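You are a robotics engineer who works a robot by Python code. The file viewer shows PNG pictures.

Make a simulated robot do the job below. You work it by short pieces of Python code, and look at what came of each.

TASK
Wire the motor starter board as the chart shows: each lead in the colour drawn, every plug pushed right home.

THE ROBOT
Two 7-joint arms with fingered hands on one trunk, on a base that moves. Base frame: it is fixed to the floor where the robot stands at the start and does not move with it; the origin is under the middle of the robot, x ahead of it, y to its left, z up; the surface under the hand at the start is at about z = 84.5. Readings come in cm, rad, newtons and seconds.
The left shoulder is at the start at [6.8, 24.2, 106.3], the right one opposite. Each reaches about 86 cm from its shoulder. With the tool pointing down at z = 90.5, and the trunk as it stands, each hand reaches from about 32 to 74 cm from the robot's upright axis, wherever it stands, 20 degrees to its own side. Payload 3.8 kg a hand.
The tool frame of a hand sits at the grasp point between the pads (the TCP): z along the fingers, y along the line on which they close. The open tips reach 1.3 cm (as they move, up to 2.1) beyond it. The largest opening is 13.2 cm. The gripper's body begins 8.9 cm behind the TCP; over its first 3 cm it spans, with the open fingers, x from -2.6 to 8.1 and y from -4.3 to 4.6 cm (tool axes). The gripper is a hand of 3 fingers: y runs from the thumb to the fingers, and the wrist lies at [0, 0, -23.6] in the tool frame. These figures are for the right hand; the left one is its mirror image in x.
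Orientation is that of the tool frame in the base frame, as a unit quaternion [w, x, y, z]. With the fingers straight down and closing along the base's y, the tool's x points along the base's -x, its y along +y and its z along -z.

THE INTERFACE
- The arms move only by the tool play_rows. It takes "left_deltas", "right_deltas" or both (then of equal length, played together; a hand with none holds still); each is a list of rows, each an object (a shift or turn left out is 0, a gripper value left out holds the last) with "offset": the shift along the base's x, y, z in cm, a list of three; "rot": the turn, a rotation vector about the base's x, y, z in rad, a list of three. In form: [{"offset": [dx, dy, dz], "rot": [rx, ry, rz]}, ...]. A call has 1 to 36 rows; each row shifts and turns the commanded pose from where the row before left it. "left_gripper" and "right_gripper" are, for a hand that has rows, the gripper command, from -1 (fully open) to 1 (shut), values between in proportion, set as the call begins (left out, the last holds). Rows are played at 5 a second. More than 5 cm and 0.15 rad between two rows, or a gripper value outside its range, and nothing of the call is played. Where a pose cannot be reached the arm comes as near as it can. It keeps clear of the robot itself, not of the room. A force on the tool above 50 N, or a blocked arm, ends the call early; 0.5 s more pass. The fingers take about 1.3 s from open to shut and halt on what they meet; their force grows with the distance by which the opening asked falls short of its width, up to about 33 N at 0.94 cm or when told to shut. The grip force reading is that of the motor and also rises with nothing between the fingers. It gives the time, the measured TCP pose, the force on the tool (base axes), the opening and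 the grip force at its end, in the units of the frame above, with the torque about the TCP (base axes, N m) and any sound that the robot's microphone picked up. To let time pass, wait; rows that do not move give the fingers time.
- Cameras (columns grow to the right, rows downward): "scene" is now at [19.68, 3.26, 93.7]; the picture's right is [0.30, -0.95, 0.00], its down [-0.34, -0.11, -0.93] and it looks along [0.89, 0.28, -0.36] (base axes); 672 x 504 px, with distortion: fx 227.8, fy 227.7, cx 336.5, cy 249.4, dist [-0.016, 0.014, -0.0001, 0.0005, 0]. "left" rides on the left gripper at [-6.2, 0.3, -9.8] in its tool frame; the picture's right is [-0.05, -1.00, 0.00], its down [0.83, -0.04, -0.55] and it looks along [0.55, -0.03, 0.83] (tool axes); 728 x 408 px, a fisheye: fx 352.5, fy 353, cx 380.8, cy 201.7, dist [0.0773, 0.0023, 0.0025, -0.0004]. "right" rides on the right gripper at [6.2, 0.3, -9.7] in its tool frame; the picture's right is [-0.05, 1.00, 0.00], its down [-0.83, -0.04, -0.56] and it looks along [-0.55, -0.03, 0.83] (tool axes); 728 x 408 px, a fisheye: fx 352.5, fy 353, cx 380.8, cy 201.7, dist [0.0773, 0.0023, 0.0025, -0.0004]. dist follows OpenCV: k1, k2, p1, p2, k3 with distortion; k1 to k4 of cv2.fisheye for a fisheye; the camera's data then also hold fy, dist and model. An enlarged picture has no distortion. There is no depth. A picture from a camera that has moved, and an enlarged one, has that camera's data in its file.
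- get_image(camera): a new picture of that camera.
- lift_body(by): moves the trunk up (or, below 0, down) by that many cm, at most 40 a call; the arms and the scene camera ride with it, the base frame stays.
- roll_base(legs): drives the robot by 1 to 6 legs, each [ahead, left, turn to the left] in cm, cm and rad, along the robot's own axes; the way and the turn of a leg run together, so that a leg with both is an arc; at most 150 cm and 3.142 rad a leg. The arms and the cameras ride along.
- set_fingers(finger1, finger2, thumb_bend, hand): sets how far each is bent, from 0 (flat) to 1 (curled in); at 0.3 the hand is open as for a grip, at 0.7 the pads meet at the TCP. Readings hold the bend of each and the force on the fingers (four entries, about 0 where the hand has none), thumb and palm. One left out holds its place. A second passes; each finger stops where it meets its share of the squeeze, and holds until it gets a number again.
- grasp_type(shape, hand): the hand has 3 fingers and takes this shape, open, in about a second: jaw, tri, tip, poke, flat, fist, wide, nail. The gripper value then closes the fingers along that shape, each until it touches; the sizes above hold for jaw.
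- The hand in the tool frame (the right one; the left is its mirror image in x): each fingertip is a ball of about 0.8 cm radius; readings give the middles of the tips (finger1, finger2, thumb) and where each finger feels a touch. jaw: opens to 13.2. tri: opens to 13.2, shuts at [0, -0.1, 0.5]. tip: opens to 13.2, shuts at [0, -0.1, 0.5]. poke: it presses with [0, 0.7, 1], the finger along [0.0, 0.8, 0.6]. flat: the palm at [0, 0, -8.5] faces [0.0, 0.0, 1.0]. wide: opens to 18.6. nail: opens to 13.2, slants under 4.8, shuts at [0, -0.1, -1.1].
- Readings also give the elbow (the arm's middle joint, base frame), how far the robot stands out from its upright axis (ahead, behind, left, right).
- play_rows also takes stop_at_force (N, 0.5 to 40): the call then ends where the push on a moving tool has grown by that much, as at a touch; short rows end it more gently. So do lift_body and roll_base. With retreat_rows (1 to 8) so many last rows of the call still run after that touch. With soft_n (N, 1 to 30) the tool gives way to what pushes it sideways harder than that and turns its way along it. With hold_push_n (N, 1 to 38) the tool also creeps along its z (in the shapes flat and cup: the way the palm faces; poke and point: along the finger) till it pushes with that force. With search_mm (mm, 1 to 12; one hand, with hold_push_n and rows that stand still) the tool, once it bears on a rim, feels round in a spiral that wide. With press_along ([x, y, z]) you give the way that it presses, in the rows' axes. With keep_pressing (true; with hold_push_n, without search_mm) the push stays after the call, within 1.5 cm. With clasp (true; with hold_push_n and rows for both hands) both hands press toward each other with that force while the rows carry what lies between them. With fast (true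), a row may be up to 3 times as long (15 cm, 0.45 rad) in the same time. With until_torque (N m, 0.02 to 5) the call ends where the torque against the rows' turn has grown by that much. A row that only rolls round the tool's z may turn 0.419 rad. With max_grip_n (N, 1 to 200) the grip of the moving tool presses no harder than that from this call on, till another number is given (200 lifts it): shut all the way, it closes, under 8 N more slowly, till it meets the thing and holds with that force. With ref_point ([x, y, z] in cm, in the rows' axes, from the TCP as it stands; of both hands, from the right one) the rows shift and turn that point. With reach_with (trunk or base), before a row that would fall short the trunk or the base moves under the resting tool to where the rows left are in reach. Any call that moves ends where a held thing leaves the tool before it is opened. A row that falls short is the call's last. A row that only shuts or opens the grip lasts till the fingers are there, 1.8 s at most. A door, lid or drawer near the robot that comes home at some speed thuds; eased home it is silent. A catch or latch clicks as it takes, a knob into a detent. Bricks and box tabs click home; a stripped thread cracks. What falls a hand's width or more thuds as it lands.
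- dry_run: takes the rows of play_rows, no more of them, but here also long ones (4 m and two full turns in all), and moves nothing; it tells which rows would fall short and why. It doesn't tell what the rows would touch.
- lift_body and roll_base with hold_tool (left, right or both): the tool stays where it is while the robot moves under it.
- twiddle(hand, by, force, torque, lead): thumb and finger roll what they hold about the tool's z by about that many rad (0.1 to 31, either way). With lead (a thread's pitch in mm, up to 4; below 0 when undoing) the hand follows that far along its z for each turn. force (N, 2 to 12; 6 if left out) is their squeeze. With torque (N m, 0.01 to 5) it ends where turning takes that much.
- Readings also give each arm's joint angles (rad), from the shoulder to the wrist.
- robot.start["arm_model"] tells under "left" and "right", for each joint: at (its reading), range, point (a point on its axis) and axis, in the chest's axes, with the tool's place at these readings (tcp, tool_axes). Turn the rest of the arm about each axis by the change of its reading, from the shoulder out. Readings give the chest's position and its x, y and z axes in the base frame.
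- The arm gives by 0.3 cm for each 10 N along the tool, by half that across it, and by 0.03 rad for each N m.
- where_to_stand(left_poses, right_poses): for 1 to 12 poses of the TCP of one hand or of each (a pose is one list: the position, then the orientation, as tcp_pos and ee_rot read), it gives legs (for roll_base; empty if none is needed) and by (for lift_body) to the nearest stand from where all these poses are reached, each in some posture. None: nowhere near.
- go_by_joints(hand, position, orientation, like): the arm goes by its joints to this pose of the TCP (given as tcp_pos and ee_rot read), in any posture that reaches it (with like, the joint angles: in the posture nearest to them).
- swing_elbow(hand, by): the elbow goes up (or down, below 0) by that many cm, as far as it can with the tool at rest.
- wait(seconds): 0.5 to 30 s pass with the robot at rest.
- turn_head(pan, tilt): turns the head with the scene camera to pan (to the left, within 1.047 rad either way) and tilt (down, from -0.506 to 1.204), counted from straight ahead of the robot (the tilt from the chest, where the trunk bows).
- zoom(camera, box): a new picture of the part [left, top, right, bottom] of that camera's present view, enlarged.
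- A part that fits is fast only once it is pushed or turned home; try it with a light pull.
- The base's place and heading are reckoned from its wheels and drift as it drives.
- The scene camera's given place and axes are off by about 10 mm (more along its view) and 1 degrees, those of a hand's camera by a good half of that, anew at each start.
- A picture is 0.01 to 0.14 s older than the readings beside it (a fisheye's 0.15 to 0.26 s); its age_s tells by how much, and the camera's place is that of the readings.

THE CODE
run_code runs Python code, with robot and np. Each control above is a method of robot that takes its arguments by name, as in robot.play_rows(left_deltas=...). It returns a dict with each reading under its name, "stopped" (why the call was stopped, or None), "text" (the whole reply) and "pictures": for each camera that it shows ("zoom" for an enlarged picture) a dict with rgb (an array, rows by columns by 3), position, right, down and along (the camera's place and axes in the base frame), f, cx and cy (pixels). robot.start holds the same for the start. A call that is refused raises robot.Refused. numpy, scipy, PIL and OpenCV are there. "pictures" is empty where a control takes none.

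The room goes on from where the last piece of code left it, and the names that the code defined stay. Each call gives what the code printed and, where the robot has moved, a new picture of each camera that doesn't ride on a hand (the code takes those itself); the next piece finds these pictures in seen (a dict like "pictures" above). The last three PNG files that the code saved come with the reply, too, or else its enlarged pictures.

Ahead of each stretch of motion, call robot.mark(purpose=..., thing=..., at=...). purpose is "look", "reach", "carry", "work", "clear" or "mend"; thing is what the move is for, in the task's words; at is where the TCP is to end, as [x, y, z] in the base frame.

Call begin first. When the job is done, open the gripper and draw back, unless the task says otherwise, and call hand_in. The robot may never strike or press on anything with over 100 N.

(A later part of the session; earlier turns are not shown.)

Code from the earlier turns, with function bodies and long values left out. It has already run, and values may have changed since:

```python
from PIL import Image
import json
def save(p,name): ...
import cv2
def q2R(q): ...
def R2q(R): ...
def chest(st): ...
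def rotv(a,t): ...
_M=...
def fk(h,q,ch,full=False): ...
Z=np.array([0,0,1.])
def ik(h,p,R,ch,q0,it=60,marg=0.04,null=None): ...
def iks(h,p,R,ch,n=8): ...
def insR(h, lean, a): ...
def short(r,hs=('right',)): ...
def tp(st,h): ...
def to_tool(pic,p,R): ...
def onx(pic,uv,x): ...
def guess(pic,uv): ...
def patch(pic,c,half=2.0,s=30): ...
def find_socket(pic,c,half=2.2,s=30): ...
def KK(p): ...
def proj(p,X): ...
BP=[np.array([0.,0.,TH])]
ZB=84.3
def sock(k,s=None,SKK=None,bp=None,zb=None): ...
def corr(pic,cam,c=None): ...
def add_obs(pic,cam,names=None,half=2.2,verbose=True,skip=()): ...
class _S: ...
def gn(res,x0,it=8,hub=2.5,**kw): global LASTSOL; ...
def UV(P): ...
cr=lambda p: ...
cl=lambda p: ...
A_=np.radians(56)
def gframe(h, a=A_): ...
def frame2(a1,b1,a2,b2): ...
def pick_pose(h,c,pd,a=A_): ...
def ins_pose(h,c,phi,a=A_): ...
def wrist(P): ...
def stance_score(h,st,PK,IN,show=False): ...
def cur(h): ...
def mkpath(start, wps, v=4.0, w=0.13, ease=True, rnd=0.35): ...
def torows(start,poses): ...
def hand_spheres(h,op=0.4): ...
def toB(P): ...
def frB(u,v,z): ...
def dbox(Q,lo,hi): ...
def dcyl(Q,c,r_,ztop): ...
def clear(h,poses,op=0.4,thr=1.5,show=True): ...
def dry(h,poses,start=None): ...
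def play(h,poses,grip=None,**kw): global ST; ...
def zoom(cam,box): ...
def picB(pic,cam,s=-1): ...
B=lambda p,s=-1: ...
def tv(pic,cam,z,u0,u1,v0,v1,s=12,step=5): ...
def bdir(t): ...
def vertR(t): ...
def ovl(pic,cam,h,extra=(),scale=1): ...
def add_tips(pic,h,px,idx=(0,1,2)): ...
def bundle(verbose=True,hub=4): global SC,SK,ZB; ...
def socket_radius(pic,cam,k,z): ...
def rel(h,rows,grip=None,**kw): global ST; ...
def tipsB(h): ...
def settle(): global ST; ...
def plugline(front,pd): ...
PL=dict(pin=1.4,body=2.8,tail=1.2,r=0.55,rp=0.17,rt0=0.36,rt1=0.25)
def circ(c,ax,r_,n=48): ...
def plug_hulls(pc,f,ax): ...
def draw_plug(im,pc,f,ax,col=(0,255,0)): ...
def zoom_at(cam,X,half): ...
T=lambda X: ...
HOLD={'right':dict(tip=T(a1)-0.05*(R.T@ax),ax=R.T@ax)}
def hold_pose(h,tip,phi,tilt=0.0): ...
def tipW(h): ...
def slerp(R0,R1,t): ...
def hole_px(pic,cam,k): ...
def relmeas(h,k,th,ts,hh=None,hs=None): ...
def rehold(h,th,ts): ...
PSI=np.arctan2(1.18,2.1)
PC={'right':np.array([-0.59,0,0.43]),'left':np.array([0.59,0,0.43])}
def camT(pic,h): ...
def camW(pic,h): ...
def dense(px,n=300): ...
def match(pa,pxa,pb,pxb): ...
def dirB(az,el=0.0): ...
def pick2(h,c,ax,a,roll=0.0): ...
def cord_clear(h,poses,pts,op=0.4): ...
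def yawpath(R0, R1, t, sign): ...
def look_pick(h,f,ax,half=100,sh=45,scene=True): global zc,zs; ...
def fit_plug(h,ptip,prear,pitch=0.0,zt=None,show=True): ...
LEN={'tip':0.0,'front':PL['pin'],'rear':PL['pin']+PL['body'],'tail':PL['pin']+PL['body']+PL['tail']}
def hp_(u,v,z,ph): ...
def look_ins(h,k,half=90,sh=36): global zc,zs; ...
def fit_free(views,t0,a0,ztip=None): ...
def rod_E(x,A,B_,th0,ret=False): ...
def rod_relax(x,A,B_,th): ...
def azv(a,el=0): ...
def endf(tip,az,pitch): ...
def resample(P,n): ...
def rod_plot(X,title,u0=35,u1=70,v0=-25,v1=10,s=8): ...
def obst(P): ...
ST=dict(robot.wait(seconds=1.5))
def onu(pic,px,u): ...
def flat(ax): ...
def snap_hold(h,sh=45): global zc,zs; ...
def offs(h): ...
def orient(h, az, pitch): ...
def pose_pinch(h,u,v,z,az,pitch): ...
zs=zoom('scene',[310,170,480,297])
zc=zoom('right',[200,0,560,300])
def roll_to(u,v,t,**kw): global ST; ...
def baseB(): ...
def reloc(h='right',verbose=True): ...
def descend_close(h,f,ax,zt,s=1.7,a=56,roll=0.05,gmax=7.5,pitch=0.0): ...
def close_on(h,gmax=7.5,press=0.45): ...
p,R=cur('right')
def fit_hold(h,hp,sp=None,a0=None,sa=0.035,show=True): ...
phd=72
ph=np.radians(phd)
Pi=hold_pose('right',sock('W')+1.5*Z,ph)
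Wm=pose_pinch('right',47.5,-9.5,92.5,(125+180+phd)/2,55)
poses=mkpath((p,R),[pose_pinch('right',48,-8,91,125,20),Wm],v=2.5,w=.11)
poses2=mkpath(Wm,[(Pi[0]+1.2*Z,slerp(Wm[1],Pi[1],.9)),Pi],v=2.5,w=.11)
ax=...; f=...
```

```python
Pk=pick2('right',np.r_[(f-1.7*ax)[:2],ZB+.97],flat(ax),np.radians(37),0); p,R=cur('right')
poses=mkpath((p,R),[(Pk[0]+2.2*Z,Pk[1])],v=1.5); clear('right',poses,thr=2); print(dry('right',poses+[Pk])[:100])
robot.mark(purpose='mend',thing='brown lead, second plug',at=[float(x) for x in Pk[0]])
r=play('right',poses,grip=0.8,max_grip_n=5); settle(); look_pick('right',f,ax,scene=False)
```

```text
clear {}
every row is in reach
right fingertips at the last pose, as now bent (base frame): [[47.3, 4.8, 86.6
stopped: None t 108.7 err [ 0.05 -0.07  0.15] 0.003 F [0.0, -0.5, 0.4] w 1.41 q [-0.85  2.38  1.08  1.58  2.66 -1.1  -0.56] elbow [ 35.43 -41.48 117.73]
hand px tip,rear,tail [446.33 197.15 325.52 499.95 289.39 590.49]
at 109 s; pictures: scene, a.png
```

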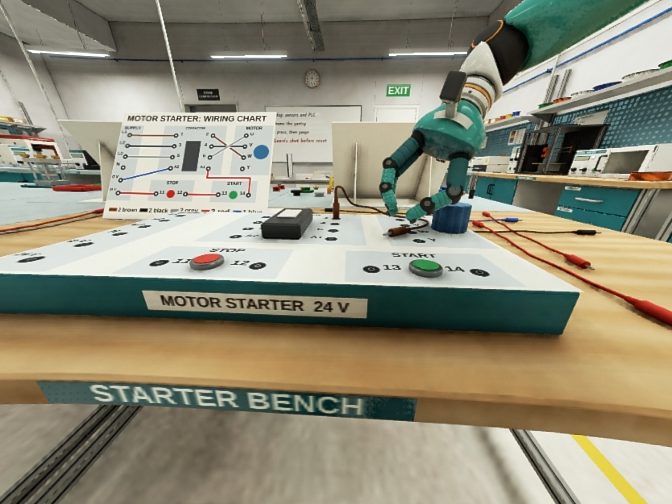

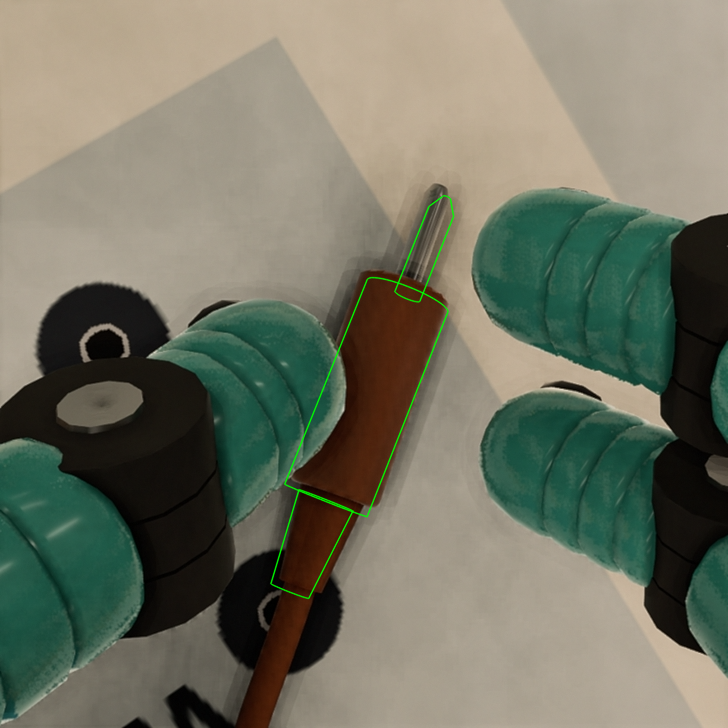

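```python
f,ax=fit_plug('right',(441,185),(335,493),0.0,zt=ZB,show=False)
Pk=descend_close('right',f,ax,ZB,1.7,37,roll=0); close_on('right',5,0.3)
p,R=cur('right'); az0=np.arctan2(ax[1],ax[0])-BP[-1][2]; Rz=rotv(Z,np.radians(150)-az0); c0=p+R@PC['right']; c1=frB(44.8,-4.3,c0[2])
robot.mark(purpose='mend',thing='brown lead, second plug',at=[float(x) for x in c1-Rz@R@PC['right']])
def at_c(c,R): return c-R@PC['right'],R
poses=mkpath((p,R),[at_c(c0+0.2*(c1-c0)+1.1*Z,slerp(R,Rz@R,.05)),at_c(c0+0.85*(c1-c0)+1.1*Z,slerp(R,Rz@R,.9)),at_c(c1+0.45*Z,Rz@R)],v=1.2,w=.08); clear('right',poses,op=-.2,thr=2)
r=play('right',poses); settle(); print(ST['right_fingertips'],ST['right_finger forces'],ST['right_finger_force'],tipsB('right')); snap_hold('right',50)
```

```text
len 4.16 (4.16) front [46.38 -7.98 85.06] az 127.3
shift [-0.11  0.16 -2.35]
stopped: stopped in row 5 (right hand): the force on the tool changed by as much as was asked; the commanded pose now lies on the row's line, as far along as the tool got t 110.9 err [-0.1  -0.14  1.13] 0.003 F [0.8, 0.4, 1.4] w 1.18 q [-0.9   2.42  1.08  1.55  2.67 -1.1  -0.63] elbow [ 36.05 -40.56 116.94]
[87.07 85.89 85.73] [None, None, [-0.49, -1.6, 1.43]] [0.1, 0.0, 0.0, 0.0, 1.6, 0.0]
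stopped: None t 111.6 posB [46.93 -9.53 86.43] F [-0.7, -1.2, 6.3] w 1.15 ff 0.0 fF [0.0, 0.0, 0.0, 0.1, 6.9, 0.0]
[87.05 85.86 85.7 ]
stopped: None t 112.7 posB [46.83 -9.62 86.16] F [-1.1, -1.7, 5.9] w 0.28 ff 4.7 fF [0.1, 8.8, 0.1, 0.1, 4.2, 0.0]
[86.58 85.45 85.64] [[1.11, 0.53, 0.41], [-1.19, 1.14, 0.53], [-0.01, -0.95, 0.29]] [None, [-1.24, 0.9, 1.1], [-0.43, -0.49, 0.62]]
clear {'board': (0.69, 'f2', 0), 'motor': (1.26, 'thumb', 0)}
stopped: None t 114.4 err [ 0.89 -1.1   0.58] 0.094 F [0.8, 0.8, 0.7] w 0.21 q [-1.15  2.56  1.51  1.42  2.44 -1.36 -0.64] elbow [ 38.25 -37.12 112.91]
[[1.29, 0.62, 0.46], [-1.26, 1.01, 0.56], [0.02, -0.99, 0.38]] [0.1, 1.8, 0.0, 0.0, 1.8, 0.1] 2.8 [[43.85 -5.04 87.66]
 [46.04 -4.65 86.36]
 [44.67 -6.58 86.59]]
at 115 s; pictures: scene, a.png, b.png
```

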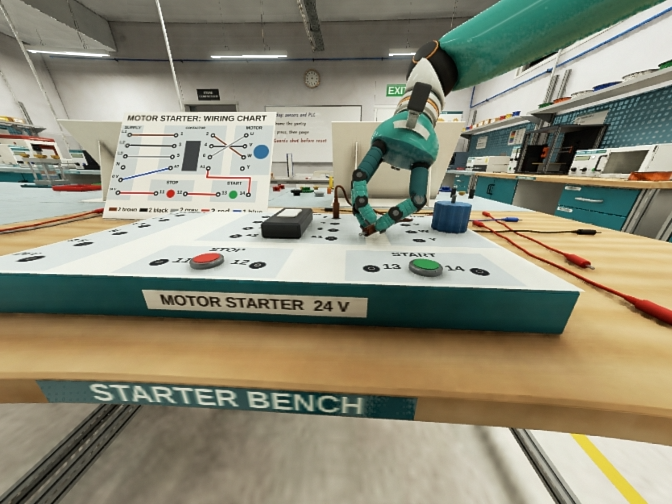

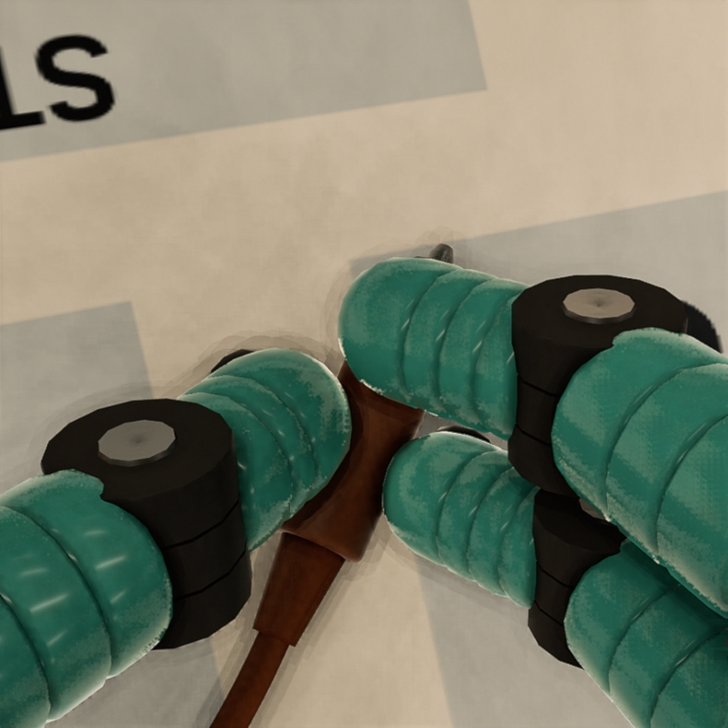

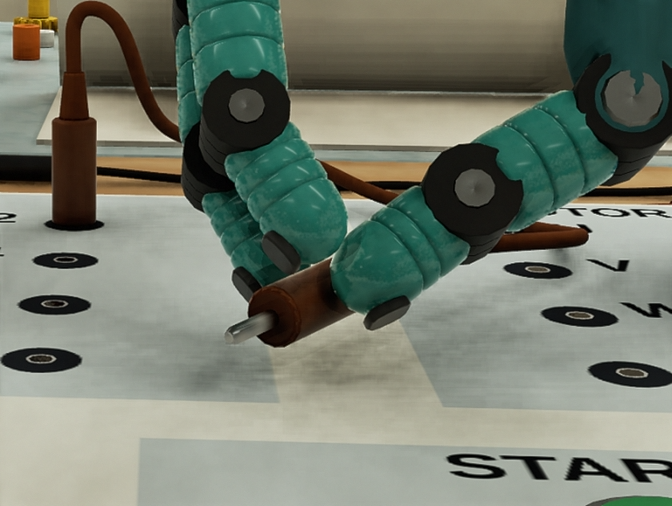

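```python
fit_hold('right',{'tip':(444,245),'rear':(322,540),'tail':(277,635)},{'tip':(229,338),'front':(272,318)},a0=42,sa=.08)
t,aw=tipW('right'); print('tip',toB(t),'az',np.degrees(np.arctan2(aw[1],aw[0])-BP[-1][2]),'pitch',np.degrees(np.arcsin(-aw[2])))
for az in (100,115,130,145):
    Pk=pick2('right',frB(44.5,-4.5,ZB+.97),dirB(np.radians(az)),np.radians(57),0); print(az,dry('right',[(Pk[0]+2*Z,Pk[1]),Pk])[:110]); clear('right',[Pk],op=.15,thr=3)
```

```text
tip [0.98 1.16 3.01] ax [0.6  0.4  0.69] a 43.6 pinch from front 1.81 res [ 0.   0.8 -0.4 -0.6  0.3  0.3  0.2  0.2  0.9  0.5 -0.6  0.6 -0.1 -0.4]
tip-axis distances [1.18, 1.35] wedge angle 22.8
tip [[42.96 -3.65 85.62]] az 141.34060708749868 pitch 6.73367191142232
100 right hand would fall short: row 2 (row 2: joint 1, 5 at its end (1 is at the shoulder); short by 2.2 cm and 0
clear {'board': (0.06, 'thumb', 0), 'motor': (2.68, 'palm', 0), 'start': (2.16, 'thumb', 0)}
115 right hand would fall short: row 1, 2 (row 1: joint 1, 5 at its end (1 is at the shoulder); short by 0.1 cm an
clear {'board': (0.06, 'thumb', 0), 'motor': (1.12, 'palm', 0)}
130 right hand would fall short: row 2 (row 2: joint 1, 5 at its end (1 is at the shoulder); short by 1.8 cm and 0
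clear {'board': (0.06, 'thumb', 0), 'motor': (0.58, 'palm', 0)}
145 right hand would fall short: row 1, 2 (row 1: joint 1, 2 at its end (1 is at the shoulder); short by 1.3 cm an
clear {'board': (0.06, 'thumb', 0), 'motor': (1.4, 'palm', 0)}
at 115 s; pictures: scene, a.png, b.png
```

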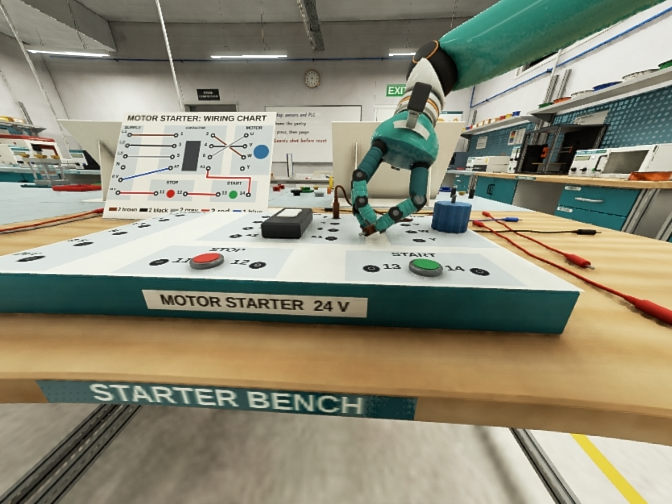

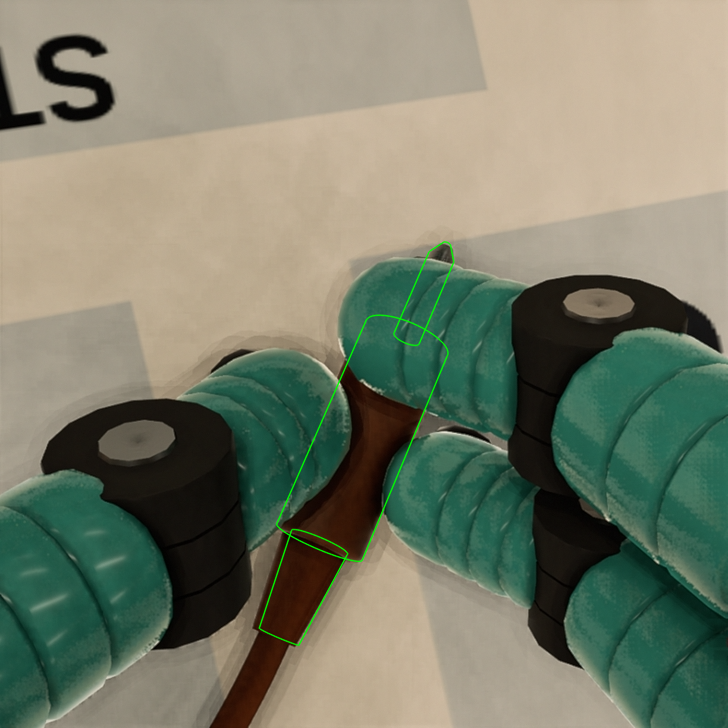

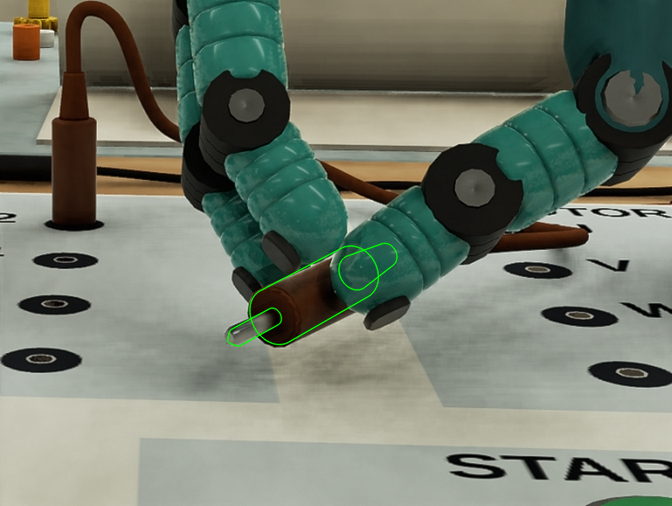

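```python
p,R=cur('right')
for phd in (-10,0,10,20,75):
    ph=np.radians(phd); Pi=hold_pose('right',sock('W')+1.2*Z,ph); Wm=pose_pinch('right',45.5,-8,90,(141+180+phd)/2,45)
    poses=mkpath((p,R),[Wm,(Pi[0]+0.6*Z,slerp(Wm[1],Pi[1],.9)),Pi],v=2,w=.09)
    print(phd,len(poses),dry('right',poses+[hold_pose('right',sock('W')-0.9*Z,ph)])[:120]); clear('right',poses+[hold_pose('right',sock('W')-0.85*Z,ph)],op=-.35,thr=3)
```

```text
-10 19 every row is in reach
right fingertips at the last pose, as now bent (base frame): [[49.3, 2.5, 85.4], [50.4, 4.3, 86.5]
clear {'board': (0.11, 'f1', 19), 'motor': (2.05, 'thumb', 19), 'start': (2.2, 'cam', 19)}
0 20 every row is in reach
right fingertips at the last pose, as now bent (base frame): [[49.4, 2.2, 85.4], [50.2, 4.2, 86.5]
clear {'board': (0.11, 'f1', 20), 'motor': (1.58, 'thumb', 20)}
10 21 every row is in reach
right fingertips at the last pose, as now bent (base frame): [[49.6, 1.9, 85.4], [50.1, 4.0, 86.6]
clear {'board': (0.11, 'f1', 21), 'motor': (1.15, 'thumb', 21)}
20 22 every row is in reach
right fingertips at the last pose, as now bent (base frame): [[49.9, 1.8, 85.4], [49.9, 3.9, 86.5]
clear {'board': (0.11, 'f1', 22), 'motor': (0.76, 'thumb', 22)}
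75 29 every row is in reach
right fingertips at the last pose, as now bent (base frame): [[51.6, 1.5, 85.4], [49.9, 2.8, 86.5]
clear {'board': (0.11, 'f1', 29), 'motor': (0.55, 'thumb', 29)}
at 115 s; pictures: scene
```

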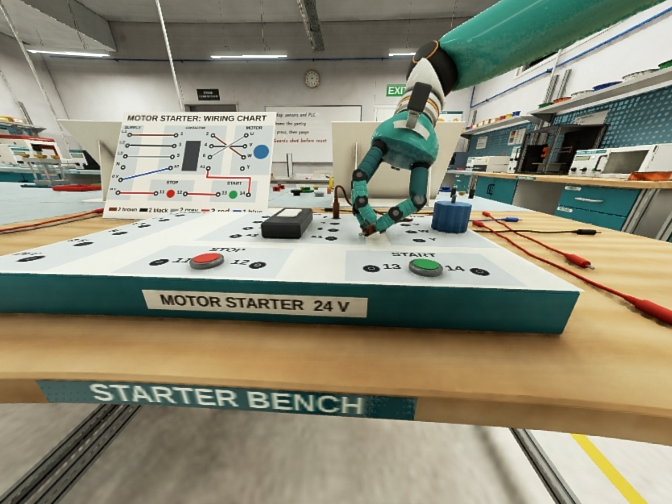

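```python
import re
def cmd_off(h,poses=None):
    p,R=cur(h); rows=[{'offset':[0,0,0]}] if poses is None else torows((p,R),poses)
    t=robot.dry_run(**{h+'_deltas':rows})['text']; T=np.array(json.loads(t.split('(base frame): ')[1].split('\n')[0]))
    if poses is not None: p,R=poses[-1]
    return (T-(p+np.array(ST[h+'_fingertips'])@R.T)).mean(0)
phd=15; ph=np.radians(phd); Pi=hold_pose('right',sock('W')+1.2*Z,ph); Wm=pose_pinch('right',45.5,-8,90,(141+180+phd)/2,45)
poses=mkpath((p,R),[Wm,(Pi[0]+0.6*Z,slerp(Wm[1],Pi[1],.9)),Pi],v=2,w=.09)
print(cmd_off('right'),cmd_off('right',poses))
```

```text
[ 0.11  0.1  -0.07] [ 0.08  0.15 -0.06]
at 115 s; pictures: scene
```

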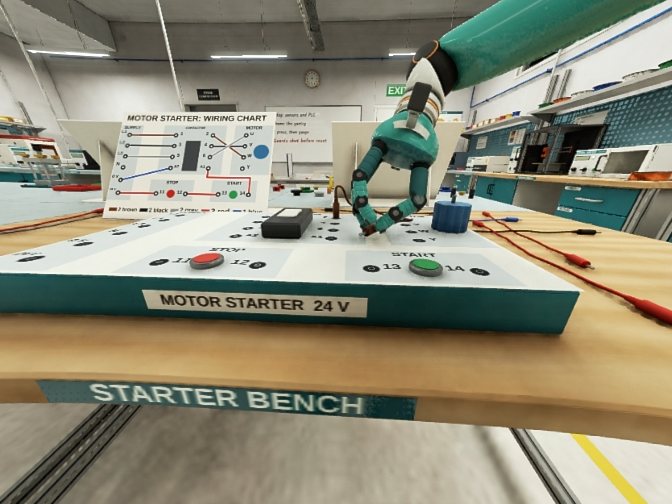

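```python
robot.mark(purpose='carry',thing='brown lead, second plug',at=[float(x) for x in Pi[0]])
r=play('right',poses); settle(); print(ST['right_fingertips'],ST['right_finger forces'],ST['right_finger_force']); look_ins('right','W',90,30)
```

```text
stopped: stopped in row 11 (right hand): the held thing left the tool; the commanded pose is now the measured one t 117.5 err [-3.89  3.1   0.97] 0.947 F [-0.4, -0.8, 0.8] w 0.0 q [-0.77  2.52  1.31  1.85  1.94 -1.29 -0.58] elbow [ 36.52 -37.13 119.91]
[[1.17, 0.44, 0.44], [-1.22, 0.55, 0.36], [0.03, -0.45, 0.29]] [0.1, 0.0, 0.0, 0.0, 0.0, 0.0] 5.4
tip px [342.78 372.59] tail px [139.73 847.59] socket px [-95.54 567.16]
tip px [337.34 331.88] tail px [395.8  -48.77] socket px [579.72 408.07]
at 118 s; pictures: scene, a.png, b.png
```

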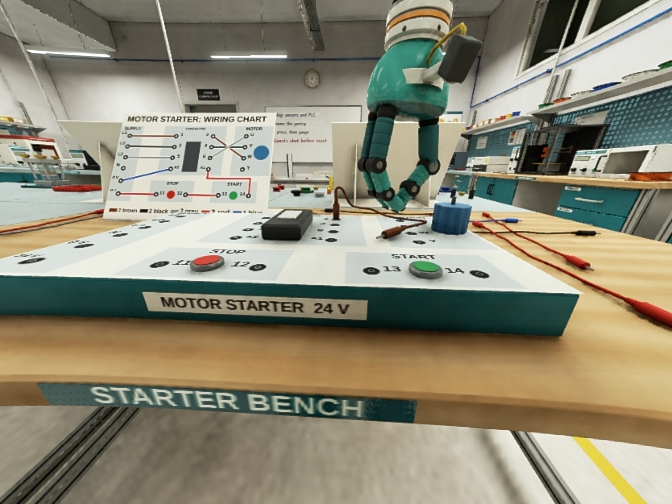

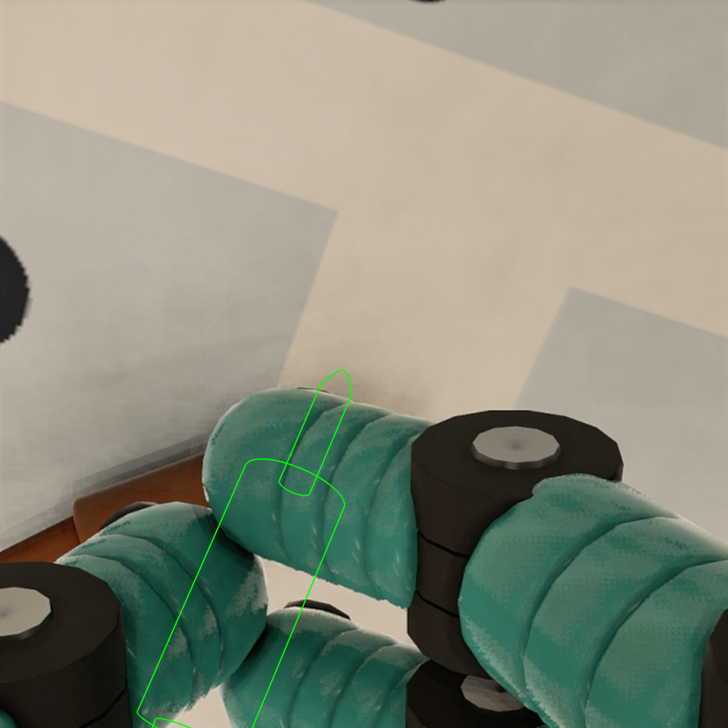

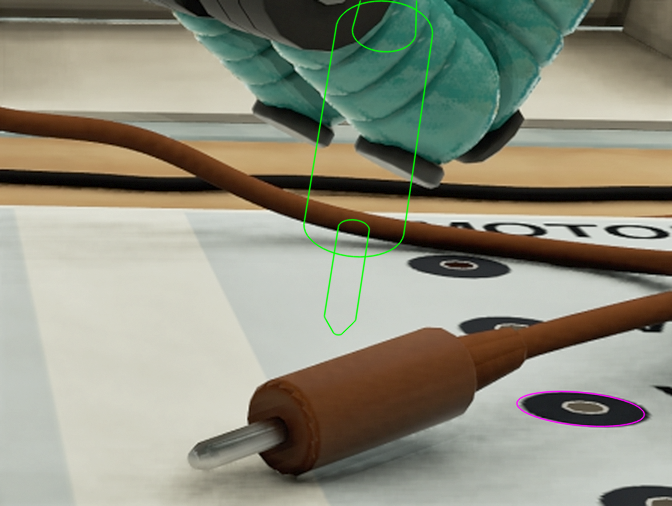

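```python
robot.mark(purpose='look',thing='nail shape for the plugs',at=[float(x) for x in cur('left')[0]])
r=robot.grasp_type(shape='nail',hand='left'); ST=dict(r)
r=rel('left',[np.zeros(3)],grip=0.8); settle(); short(ST,('left',))
Ln=robot.get_image(camera='left')['pictures']['left']; save(Ln,'a.png')
zl_=zoom('left',[180,80,600,400]); save(zl_,'b.png')
```

```text
stopped: None t 122.0 posB [ 17.1   49.99 117.46] F [-0.3, 0.2, 0.8] w 1.29 ff 0.0 fF [0.1, 0.0, 0.0, 0.1, 0.0, 0.0]
stopped: None clock 122.5
left pos [2.39, 52.61, 117.46] rot [-0.001, -0.314, 0.949, 0.0] F [-0.4, -0.6, -0.2] w 1.24 ff 0.0
  tips [[-1.21, 1.52, -1.08], [1.19, 1.54, -1.14], [0.01, -1.64, -1.18]] bend [0.71, 0.71, 0.56] fF [0.0, 0.1, 0.1, 0.1, 0.0, 0.0] q [0.466, 2.26, 0.407, 1.363, -0.941, 2.0, -1.356] elbow [-20.69, 39.8, 126.96]
at 122 s; pictures: scene, a.png, b.png
```

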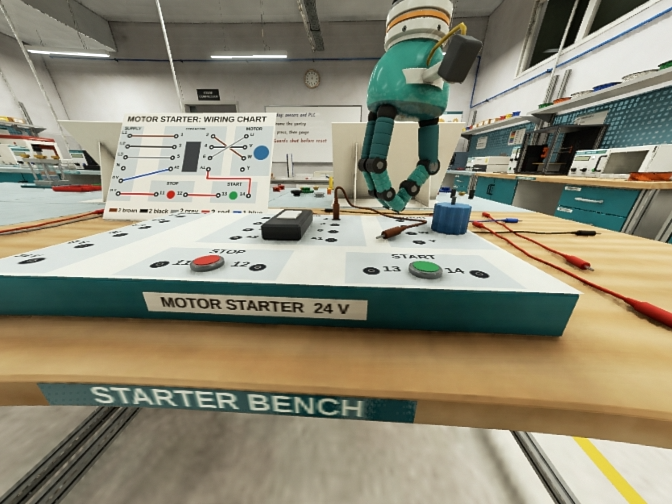

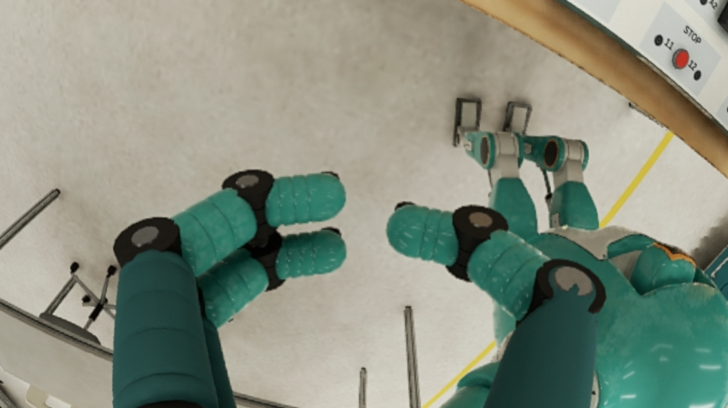

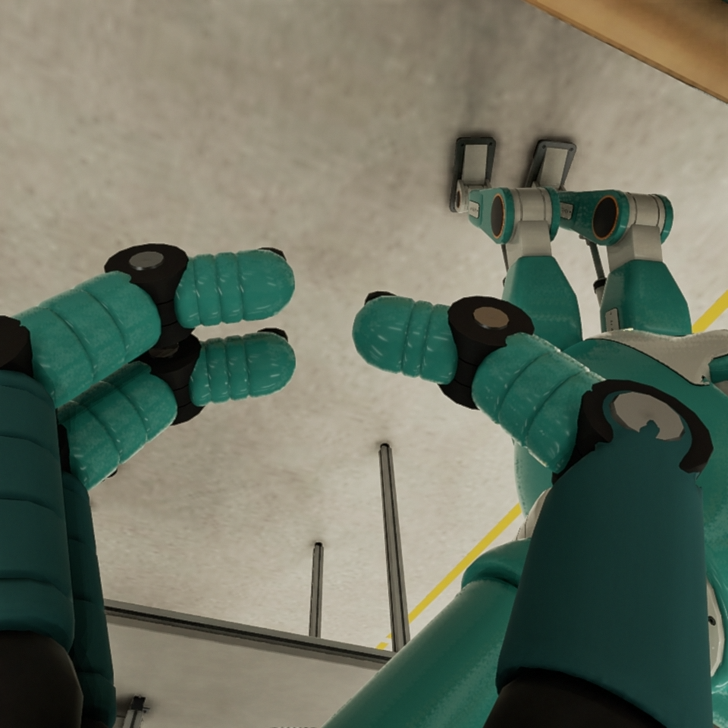

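```python
TL=camT(Ln,'left'); print('f1 hubs',onx(TL,[(246,181),(145,236)],-2.17),'thumb hubs',onx(TL,[(482,219),(570,279)],-1.0))
TZ=camT(zl_,'left'); print('nail f1',onx(TZ,[(284,258),(262,249)],-1.67),'thumb',onx(TZ,[(366,301),(388,293)],-0.47))
zs=zoom('scene',[325,180,475,292]); save(zs,'b.png'); zs2=zoom('scene',[365,205,435,258]); save(zs2,'c.png')
zc=zoom('right',[130,40,430,340]); save(zc,'a.png')
```

```text
f1 hubs [[-2.17  3.38 -2.06]
 [-2.17  5.13 -4.72]] thumb hubs [[-1.   -3.63 -1.83]
 [-1.   -5.5  -4.43]]
nail f1 [[-1.67  0.84 -0.88]
 [-1.67  1.36 -0.52]] thumb [[-0.47 -1.04 -0.66]
 [-0.47 -1.58 -0.28]]
at 122 s; pictures: b.png, c.png, a.png
```

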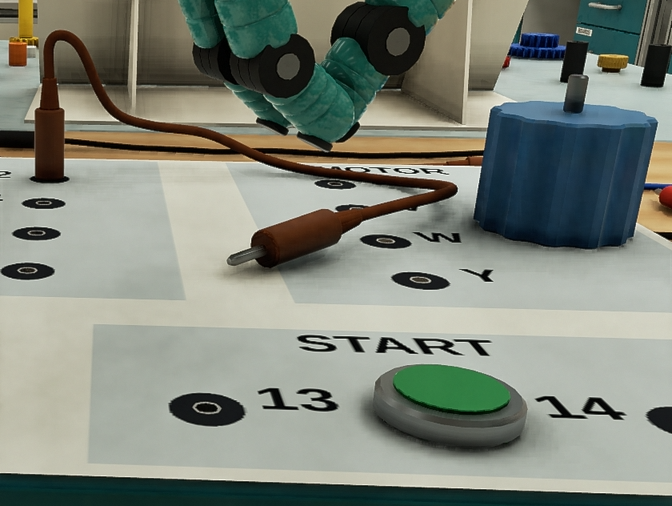

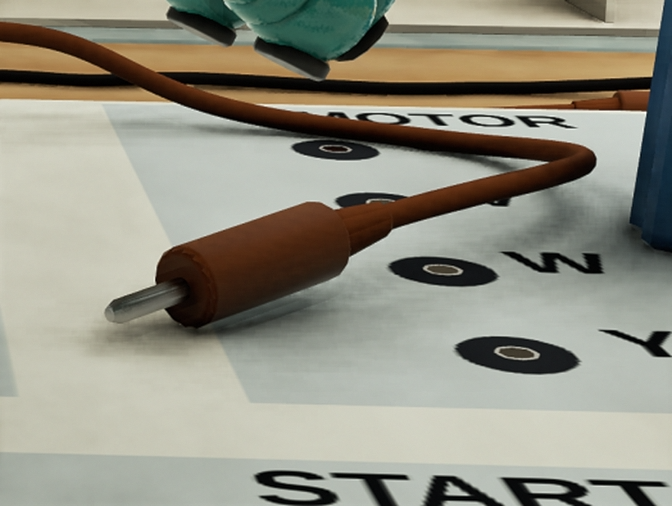

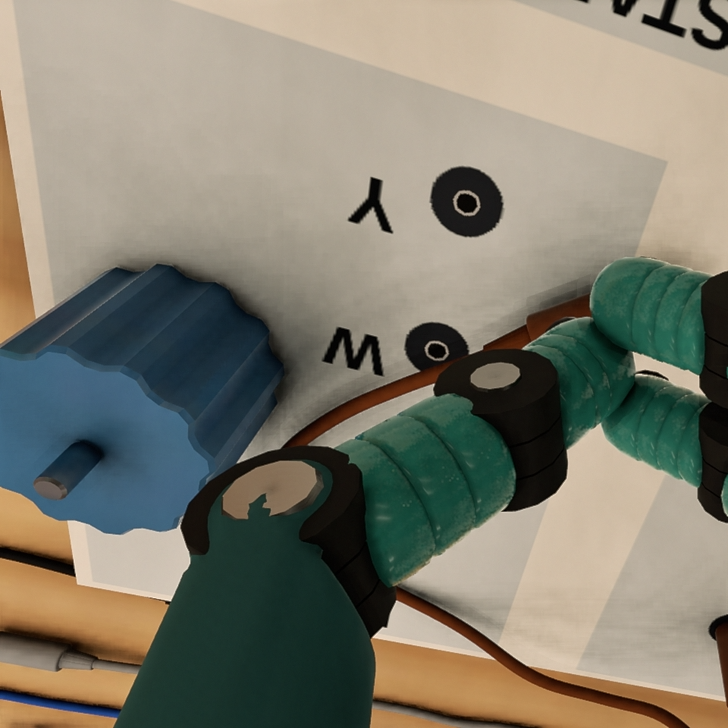

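```python
f,ax=fit_free([(camW(zc,'right'),{'rear':(534,330),'tail':(490,353)},.07),(corr(zs2,'scene'),{'tip':(107,314),'front':(186,289),'rear':(330,239),'tail':(388,219)},.03)],frB(45,-5,85),dirB(2.2,-.15))
print('front height',f[2]-ZB,'pinch height',(f-1.9*ax)[2]-ZB,toB(f-1.9*ax))
for a in (46,50,54):
    Pk=pick2('right',np.r_[(f-1.9*ax)[:2],ZB+.97],flat(ax),np.radians(a),0); print(a,end=' '); clear('right',[Pk],op=.15,thr=3)
    sol=iks('right',Pk[0],Pk[1],chest(ST),14); print([np.round(q,2).tolist() for q in sol if q[0]>0.5][:3])
```

```text
tip [44.83 -5.94 84.99] az 124.6 pitch 6.7 res [-0.  -0.3  0.4 -1.8 -1.9  0.7  0.2 -0.7 -0.3 -0.7 -0.1 -0.3 -0.2]
front height 0.6475790949994007 pinch height 0.8698638810131172 [[46.68 -8.62 85.38]]
46 clear {'board': (0.11, 'thumb', 0), 'motor': (0.49, 'palm', 0)}
[[1.08, 1.2, -0.44, 1.67, 2.05, -1.49, -0.18], [0.98, 0.9, -0.06, 1.67, 1.78, -1.81, -0.06], [2.37, 0.11, 2.36, 1.68, 1.46, 1.89, 1.2]]
50 clear {'board': (0.09, 'thumb', 0), 'motor': (-0.22, 'palm', 0)}
[[2.37, 0.18, 2.43, 1.64, 1.42, 1.89, 1.2], [0.96, 0.76, 0.09, 1.63, 1.71, -1.93, -0.07], [1.06, 1.21, -0.45, 1.64, 2.13, -1.47, -0.23]]
54 clear {'board': (0.08, 'thumb', 0), 'motor': (-0.92, 'palm', 0)}
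[[1.07, 1.24, -0.52, 1.6, 2.23, -1.43, -0.31], [0.96, 1.01, -0.18, 1.59, -1.16, 1.66, 2.96], [1.06, 1.22, -0.48, 1.6, 2.2, -1.45, -0.3]]
at 122 s; pictures: none, as the robot has not moved
```

```python
Pk=pick2('right',np.r_[(f-1.9*ax)[:2],ZB+.97],flat(ax),np.radians(45),0); ch=chest(ST); q0=np.array(ST['right_joint angles']); p,R=cur('right')
qa,e=ik('right',p+9*Z,R,ch,q0); print(qa,e)
for qg in ([1.9,0.9,-1.5,1.6,2.6,-1.1,-0.5],[1.5,1.2,-1.1,1.6,2.4,-1.2,-0.4],[2.3,0.8,-1.8,1.6,2.7,-1.1,-0.4]):
    qb,e=ik('right',Pk[0]+10*Z,Pk[1],ch,qg); print(qb,round(e,2),'elbow',toB(fk('right',qb,ch,True)[2][3]))
    ps_=[fk('right',qa+(qb-qa)*s,ch) for s in np.linspace(0,1,11)]; print(np.array([toB(x[0])[0] for x in ps_]).round(0).tolist()); clear('right',ps_,thr=8)
```

```text
[-0.63  2.51  1.39  1.75  2.06 -1.5  -0.63] 0.025966778515604177
[ 2.    1.55 -1.52  1.71  2.58 -1.26 -0.37] 0.0 elbow [[ 35.75 -44.41 115.65]]
[[45.0, -8.0, 99.0], [48.0, -14.0, 101.0], [50.0, -19.0, 103.0], [50.0, -23.0, 104.0], [51.0, -26.0, 103.0], [51.0, -26.0, 102.0], [51.0, -25.0, 100.0], [50.0, -21.0, 98.0], [49.0, -17.0, 97.0], [48.0, -13.0, 96.0], [46.0, -9.0, 96.0]]
clear {'motor': (5.75, 'thumb', 8)}
[ 1.64  1.5  -1.04  1.7   2.43 -1.36 -0.23] 0.0 elbow [[ 36.25 -44.98 111.27]]
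[[45.0, -8.0, 99.0], [48.0, -13.0, 101.0], [49.0, -18.0, 103.0], [50.0, -22.0, 104.0], [51.0, -25.0, 104.0], [51.0, -26.0, 102.0], [51.0, -25.0, 100.0], [50.0, -22.0, 99.0], [50.0, -18.0, 97.0], [48.0, -13.0, 96.0], [46.0, -9.0, 96.0]]
clear {'motor': (6.28, 'thumb', 8)}
[ 2.29  1.53 -1.91  1.71  2.69 -1.2  -0.48] 0.0 elbow [[ 35.39 -43.42 118.84]]
[[45.0, -8.0, 99.0], [48.0, -14.0, 101.0], [50.0, -20.0, 103.0], [50.0, -24.0, 104.0], [51.0, -26.0, 103.0], [51.0, -26.0, 101.0], [50.0, -24.0, 99.0], [50.0, -20.0, 97.0], [49.0, -15.0, 96.0], [47.0, -11.0, 96.0], [46.0, -9.0, 96.0]]
clear {'motor': (5.51, 'thumb', 8)}
at 122 s; pictures: none, as the robot has not moved
```

```python
S_=robot.get_image(camera='scene')['pictures']['scene']; Image.fromarray(cv2.resize(S_['rgb'],None,fx=2,fy=2,interpolation=cv2.INTER_CUBIC)).save('a.png')
z_=zoom_at('scene',frB(47,-8,86),70); save(z_,'b.png')
R_=robot.get_image(camera='right')['pictures']['right']; Image.fromarray(cv2.resize(R_['rgb'],None,fx=1.6,fy=1.6,interpolation=cv2.INTER_CUBIC)).save('c.png')
print(PSI, A_)
```

```text
0.5119371763072039 0.9773843811168246
at 122 s; pictures: a.png, b.png, c.png
```

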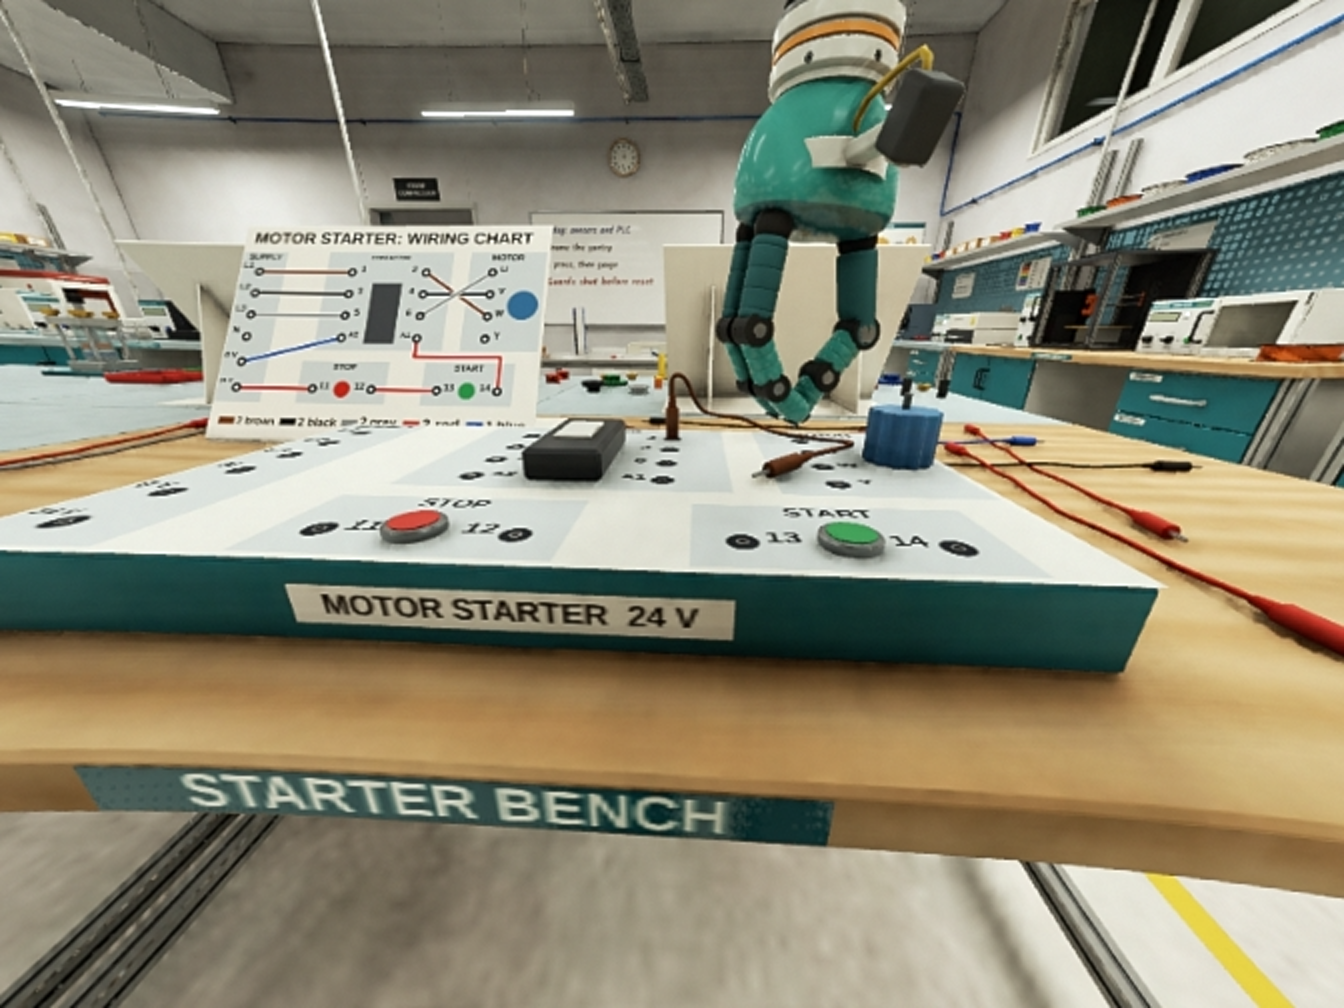

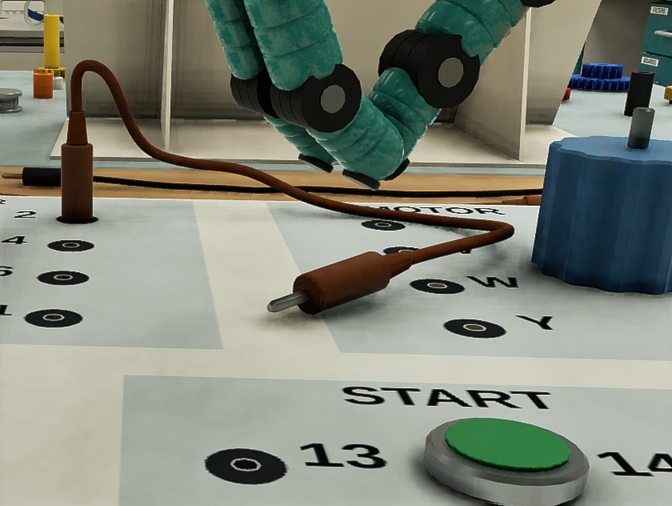

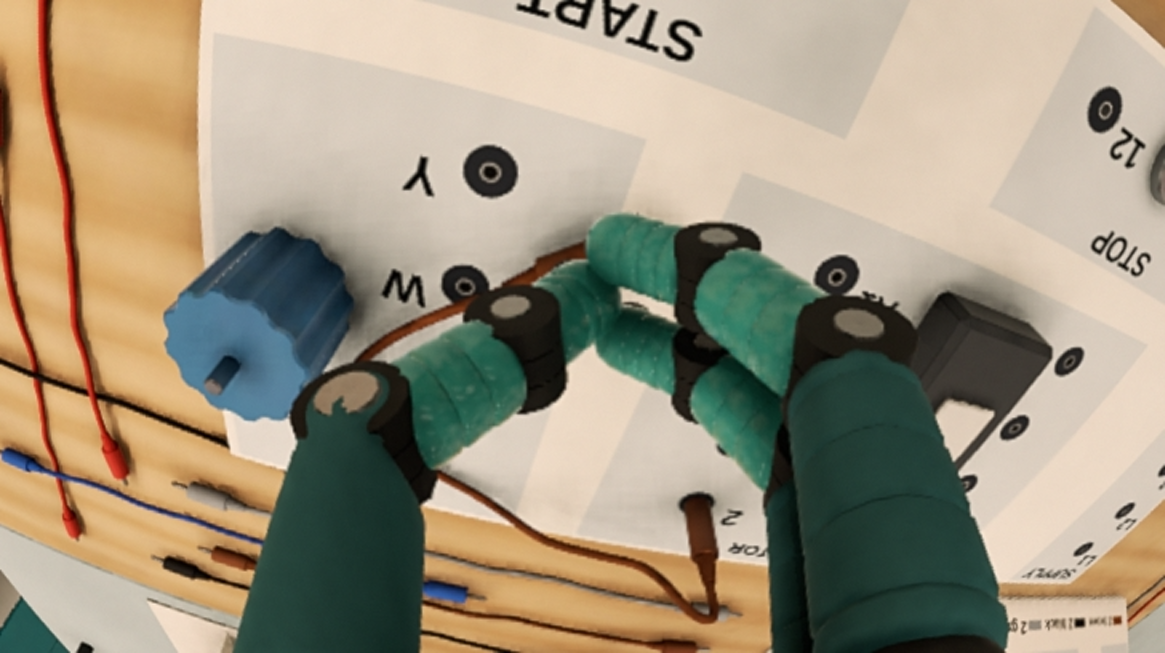

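```python
h='right'
robot.mark(purpose='mend',thing='brown lead plug for W',at=[float(x) for x in Pk[0]+10*Z])
r=rel(h,[2.5*Z,4*Z,2.5*Z],grip=0.8,max_grip_n=200)
r=robot.go_by_joints(hand='right',position=[float(x) for x in Pk[0]+10*Z],orientation=R2q(Pk[1]),like=[2.0,1.55,-1.52,1.71,2.58,-1.26,-0.37]); ST=dict(r); short(r)
print(r['text'][:300])
print(_M['right']['rg'])
poses=mkpath(cur(h),[(Pk[0]+2.2*Z,Pk[1])],v=3)
clear(h,poses+[Pk],0.65); print(dry(h,poses+[Pk])[:400])
```

```text
stopped: None t 123.4 posB [45.08 -8.34 98.99] F [0.3, -0.8, 0.8] w 1.24 ff 0.0 fF [0.1, 0.0, 0.0, 0.0, 0.0, 0.0]
stopped: None clock 128.8
right pos [47.79, 5.08, 96.26] rot [-0.316, 0.074, 0.921, 0.216] F [0.0, -0.5, 0.4] w 1.27 ff 0.1
  tips [[1.22, 1.4, 0.5], [-1.26, 1.49, 0.49], [0.07, -1.62, 0.41]] bend [0.66, 0.66, 0.66] fF [0.0, 0.0, 0.0, 0.2, 0.0, 0.0] q [1.88, 1.545, -1.375, 1.717, 2.532, -1.276, -0.328] elbow [47.83, -32.66, 114.4]
clock: 128.8
left_tcp_pos: [2.39, 52.61, 117.45]
left_ee_rot: [-0.001, -0.314, 0.949, 0.0]
left_ft_force: [0.2, 0.1, -0.1]
left_torque: [-0.01, -0.02, 0.01]
left_gripper_width: 1.24
left_finger_force: 0.0
left_shape: nail
left_bend: [0.71, 0.71, 0.56]
left_finger forces: [0.1, 0.0, 0.1, 0.0, 0.0, 0.
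[[-1.15  2.97]
 [-0.4   2.57]
 [-2.57  2.57]
 [ 0.03  2.51]
 [-2.86  2.86]
 [-2.01  2.01]
 [-3.    3.  ]]
clear {'board': (-0.06, 'thumb', 4), 'motor': (0.67, 'palm', 4)}
every row is in reach
right fingertips at the last pose, as now bent (base frame): [[46.6, 6.5, 86.9], [48.5, 6.6, 85.5], [46.8, 3.8, 85.2]]
at 129 s; pictures: scene
```

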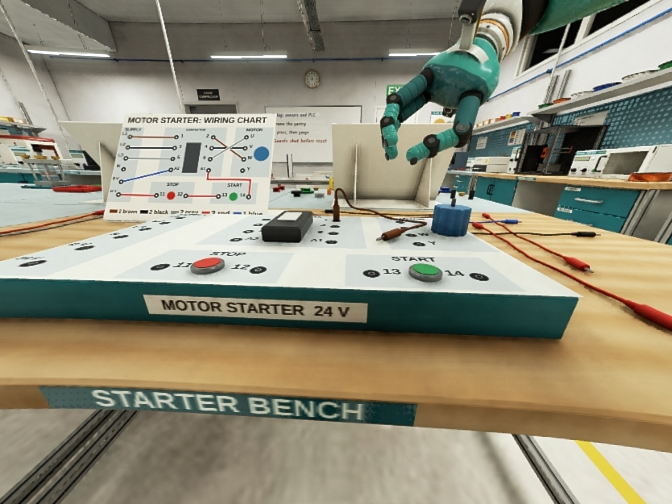

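```python
robot.mark(purpose='reach',thing='brown lead plug for W',at=[float(x) for x in Pk[0]])
r=play(h,poses); settle(); look_pick(h,f,ax,100,45)
```

```text
stopped: None t 130.1 err [-0.09 -0.09 -0.07] 0.008 F [0.1, -0.5, -0.1] w 1.27 q [ 1.76  1.5  -1.44  1.71  2.5  -1.16 -0.45] elbow [ 37.03 -45.09 112.05]
hand px tip,rear,tail [421.9  207.92 322.55 502.15 290.12 598.22]
at 131 s; pictures: scene, a.png, b.png
```

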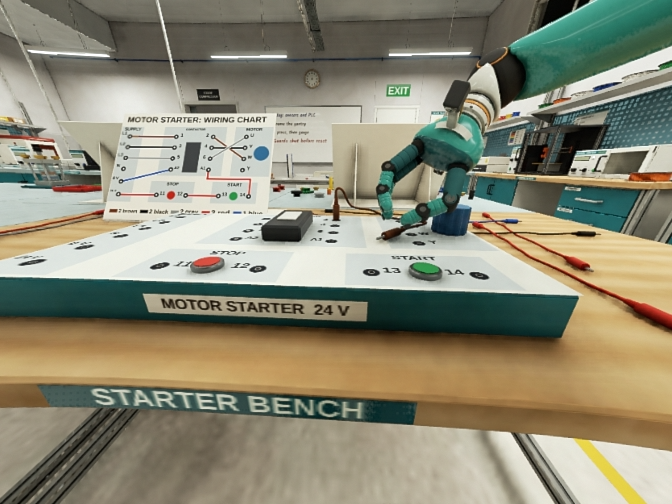

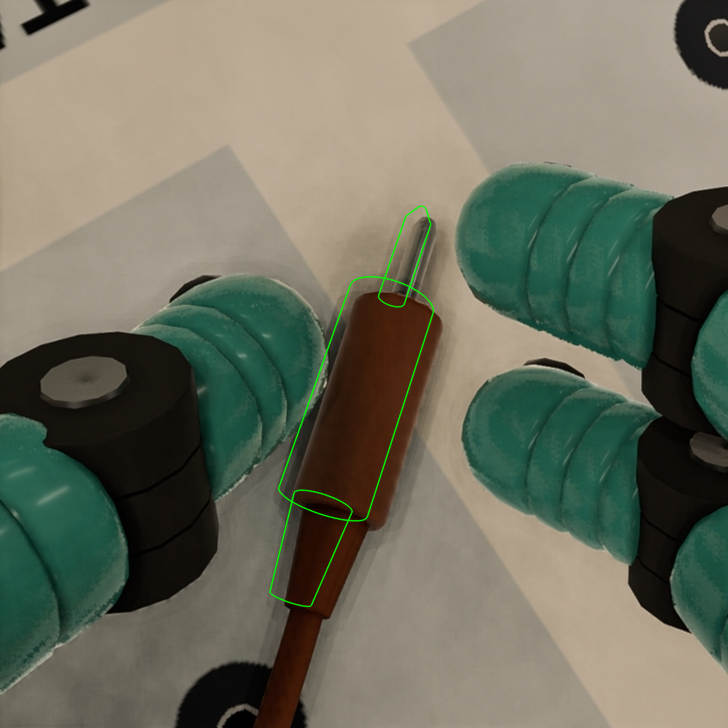

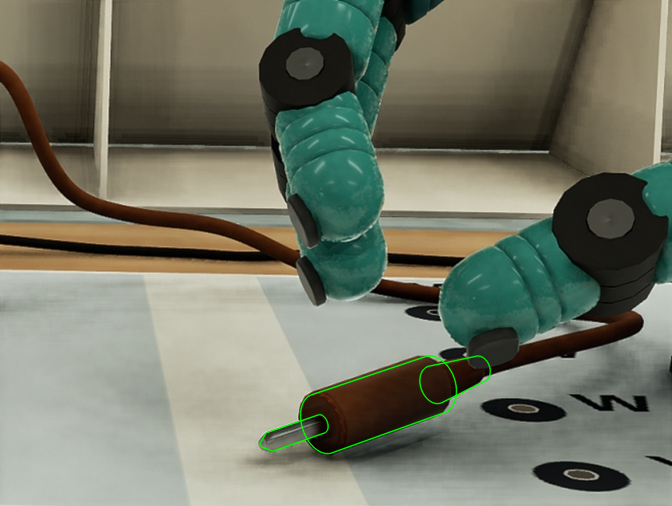

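```python
f,ax=fit_plug(h,(429,217),(339,513),np.radians(6.7),ZB)
print(toB(f-1.9*ax), ax)
c=f-1.9*ax; c[2]=ZB+0.95; Pk=pick2(h,c,flat(ax),np.radians(45),0); clear(h,[Pk,(Pk[0]-0.4*Z,Pk[1])],0.6)
```

```text
len 4.16 (4.16) front [45.78 -6.99 85.06] az 126.1
[[46.89 -8.51 85.28]] [-0.79  0.6  -0.12]
clear {'board': (-0.46, 'thumb', 1), 'motor': (0.22, 'palm', 1)}
at 131 s; pictures: a.png
```

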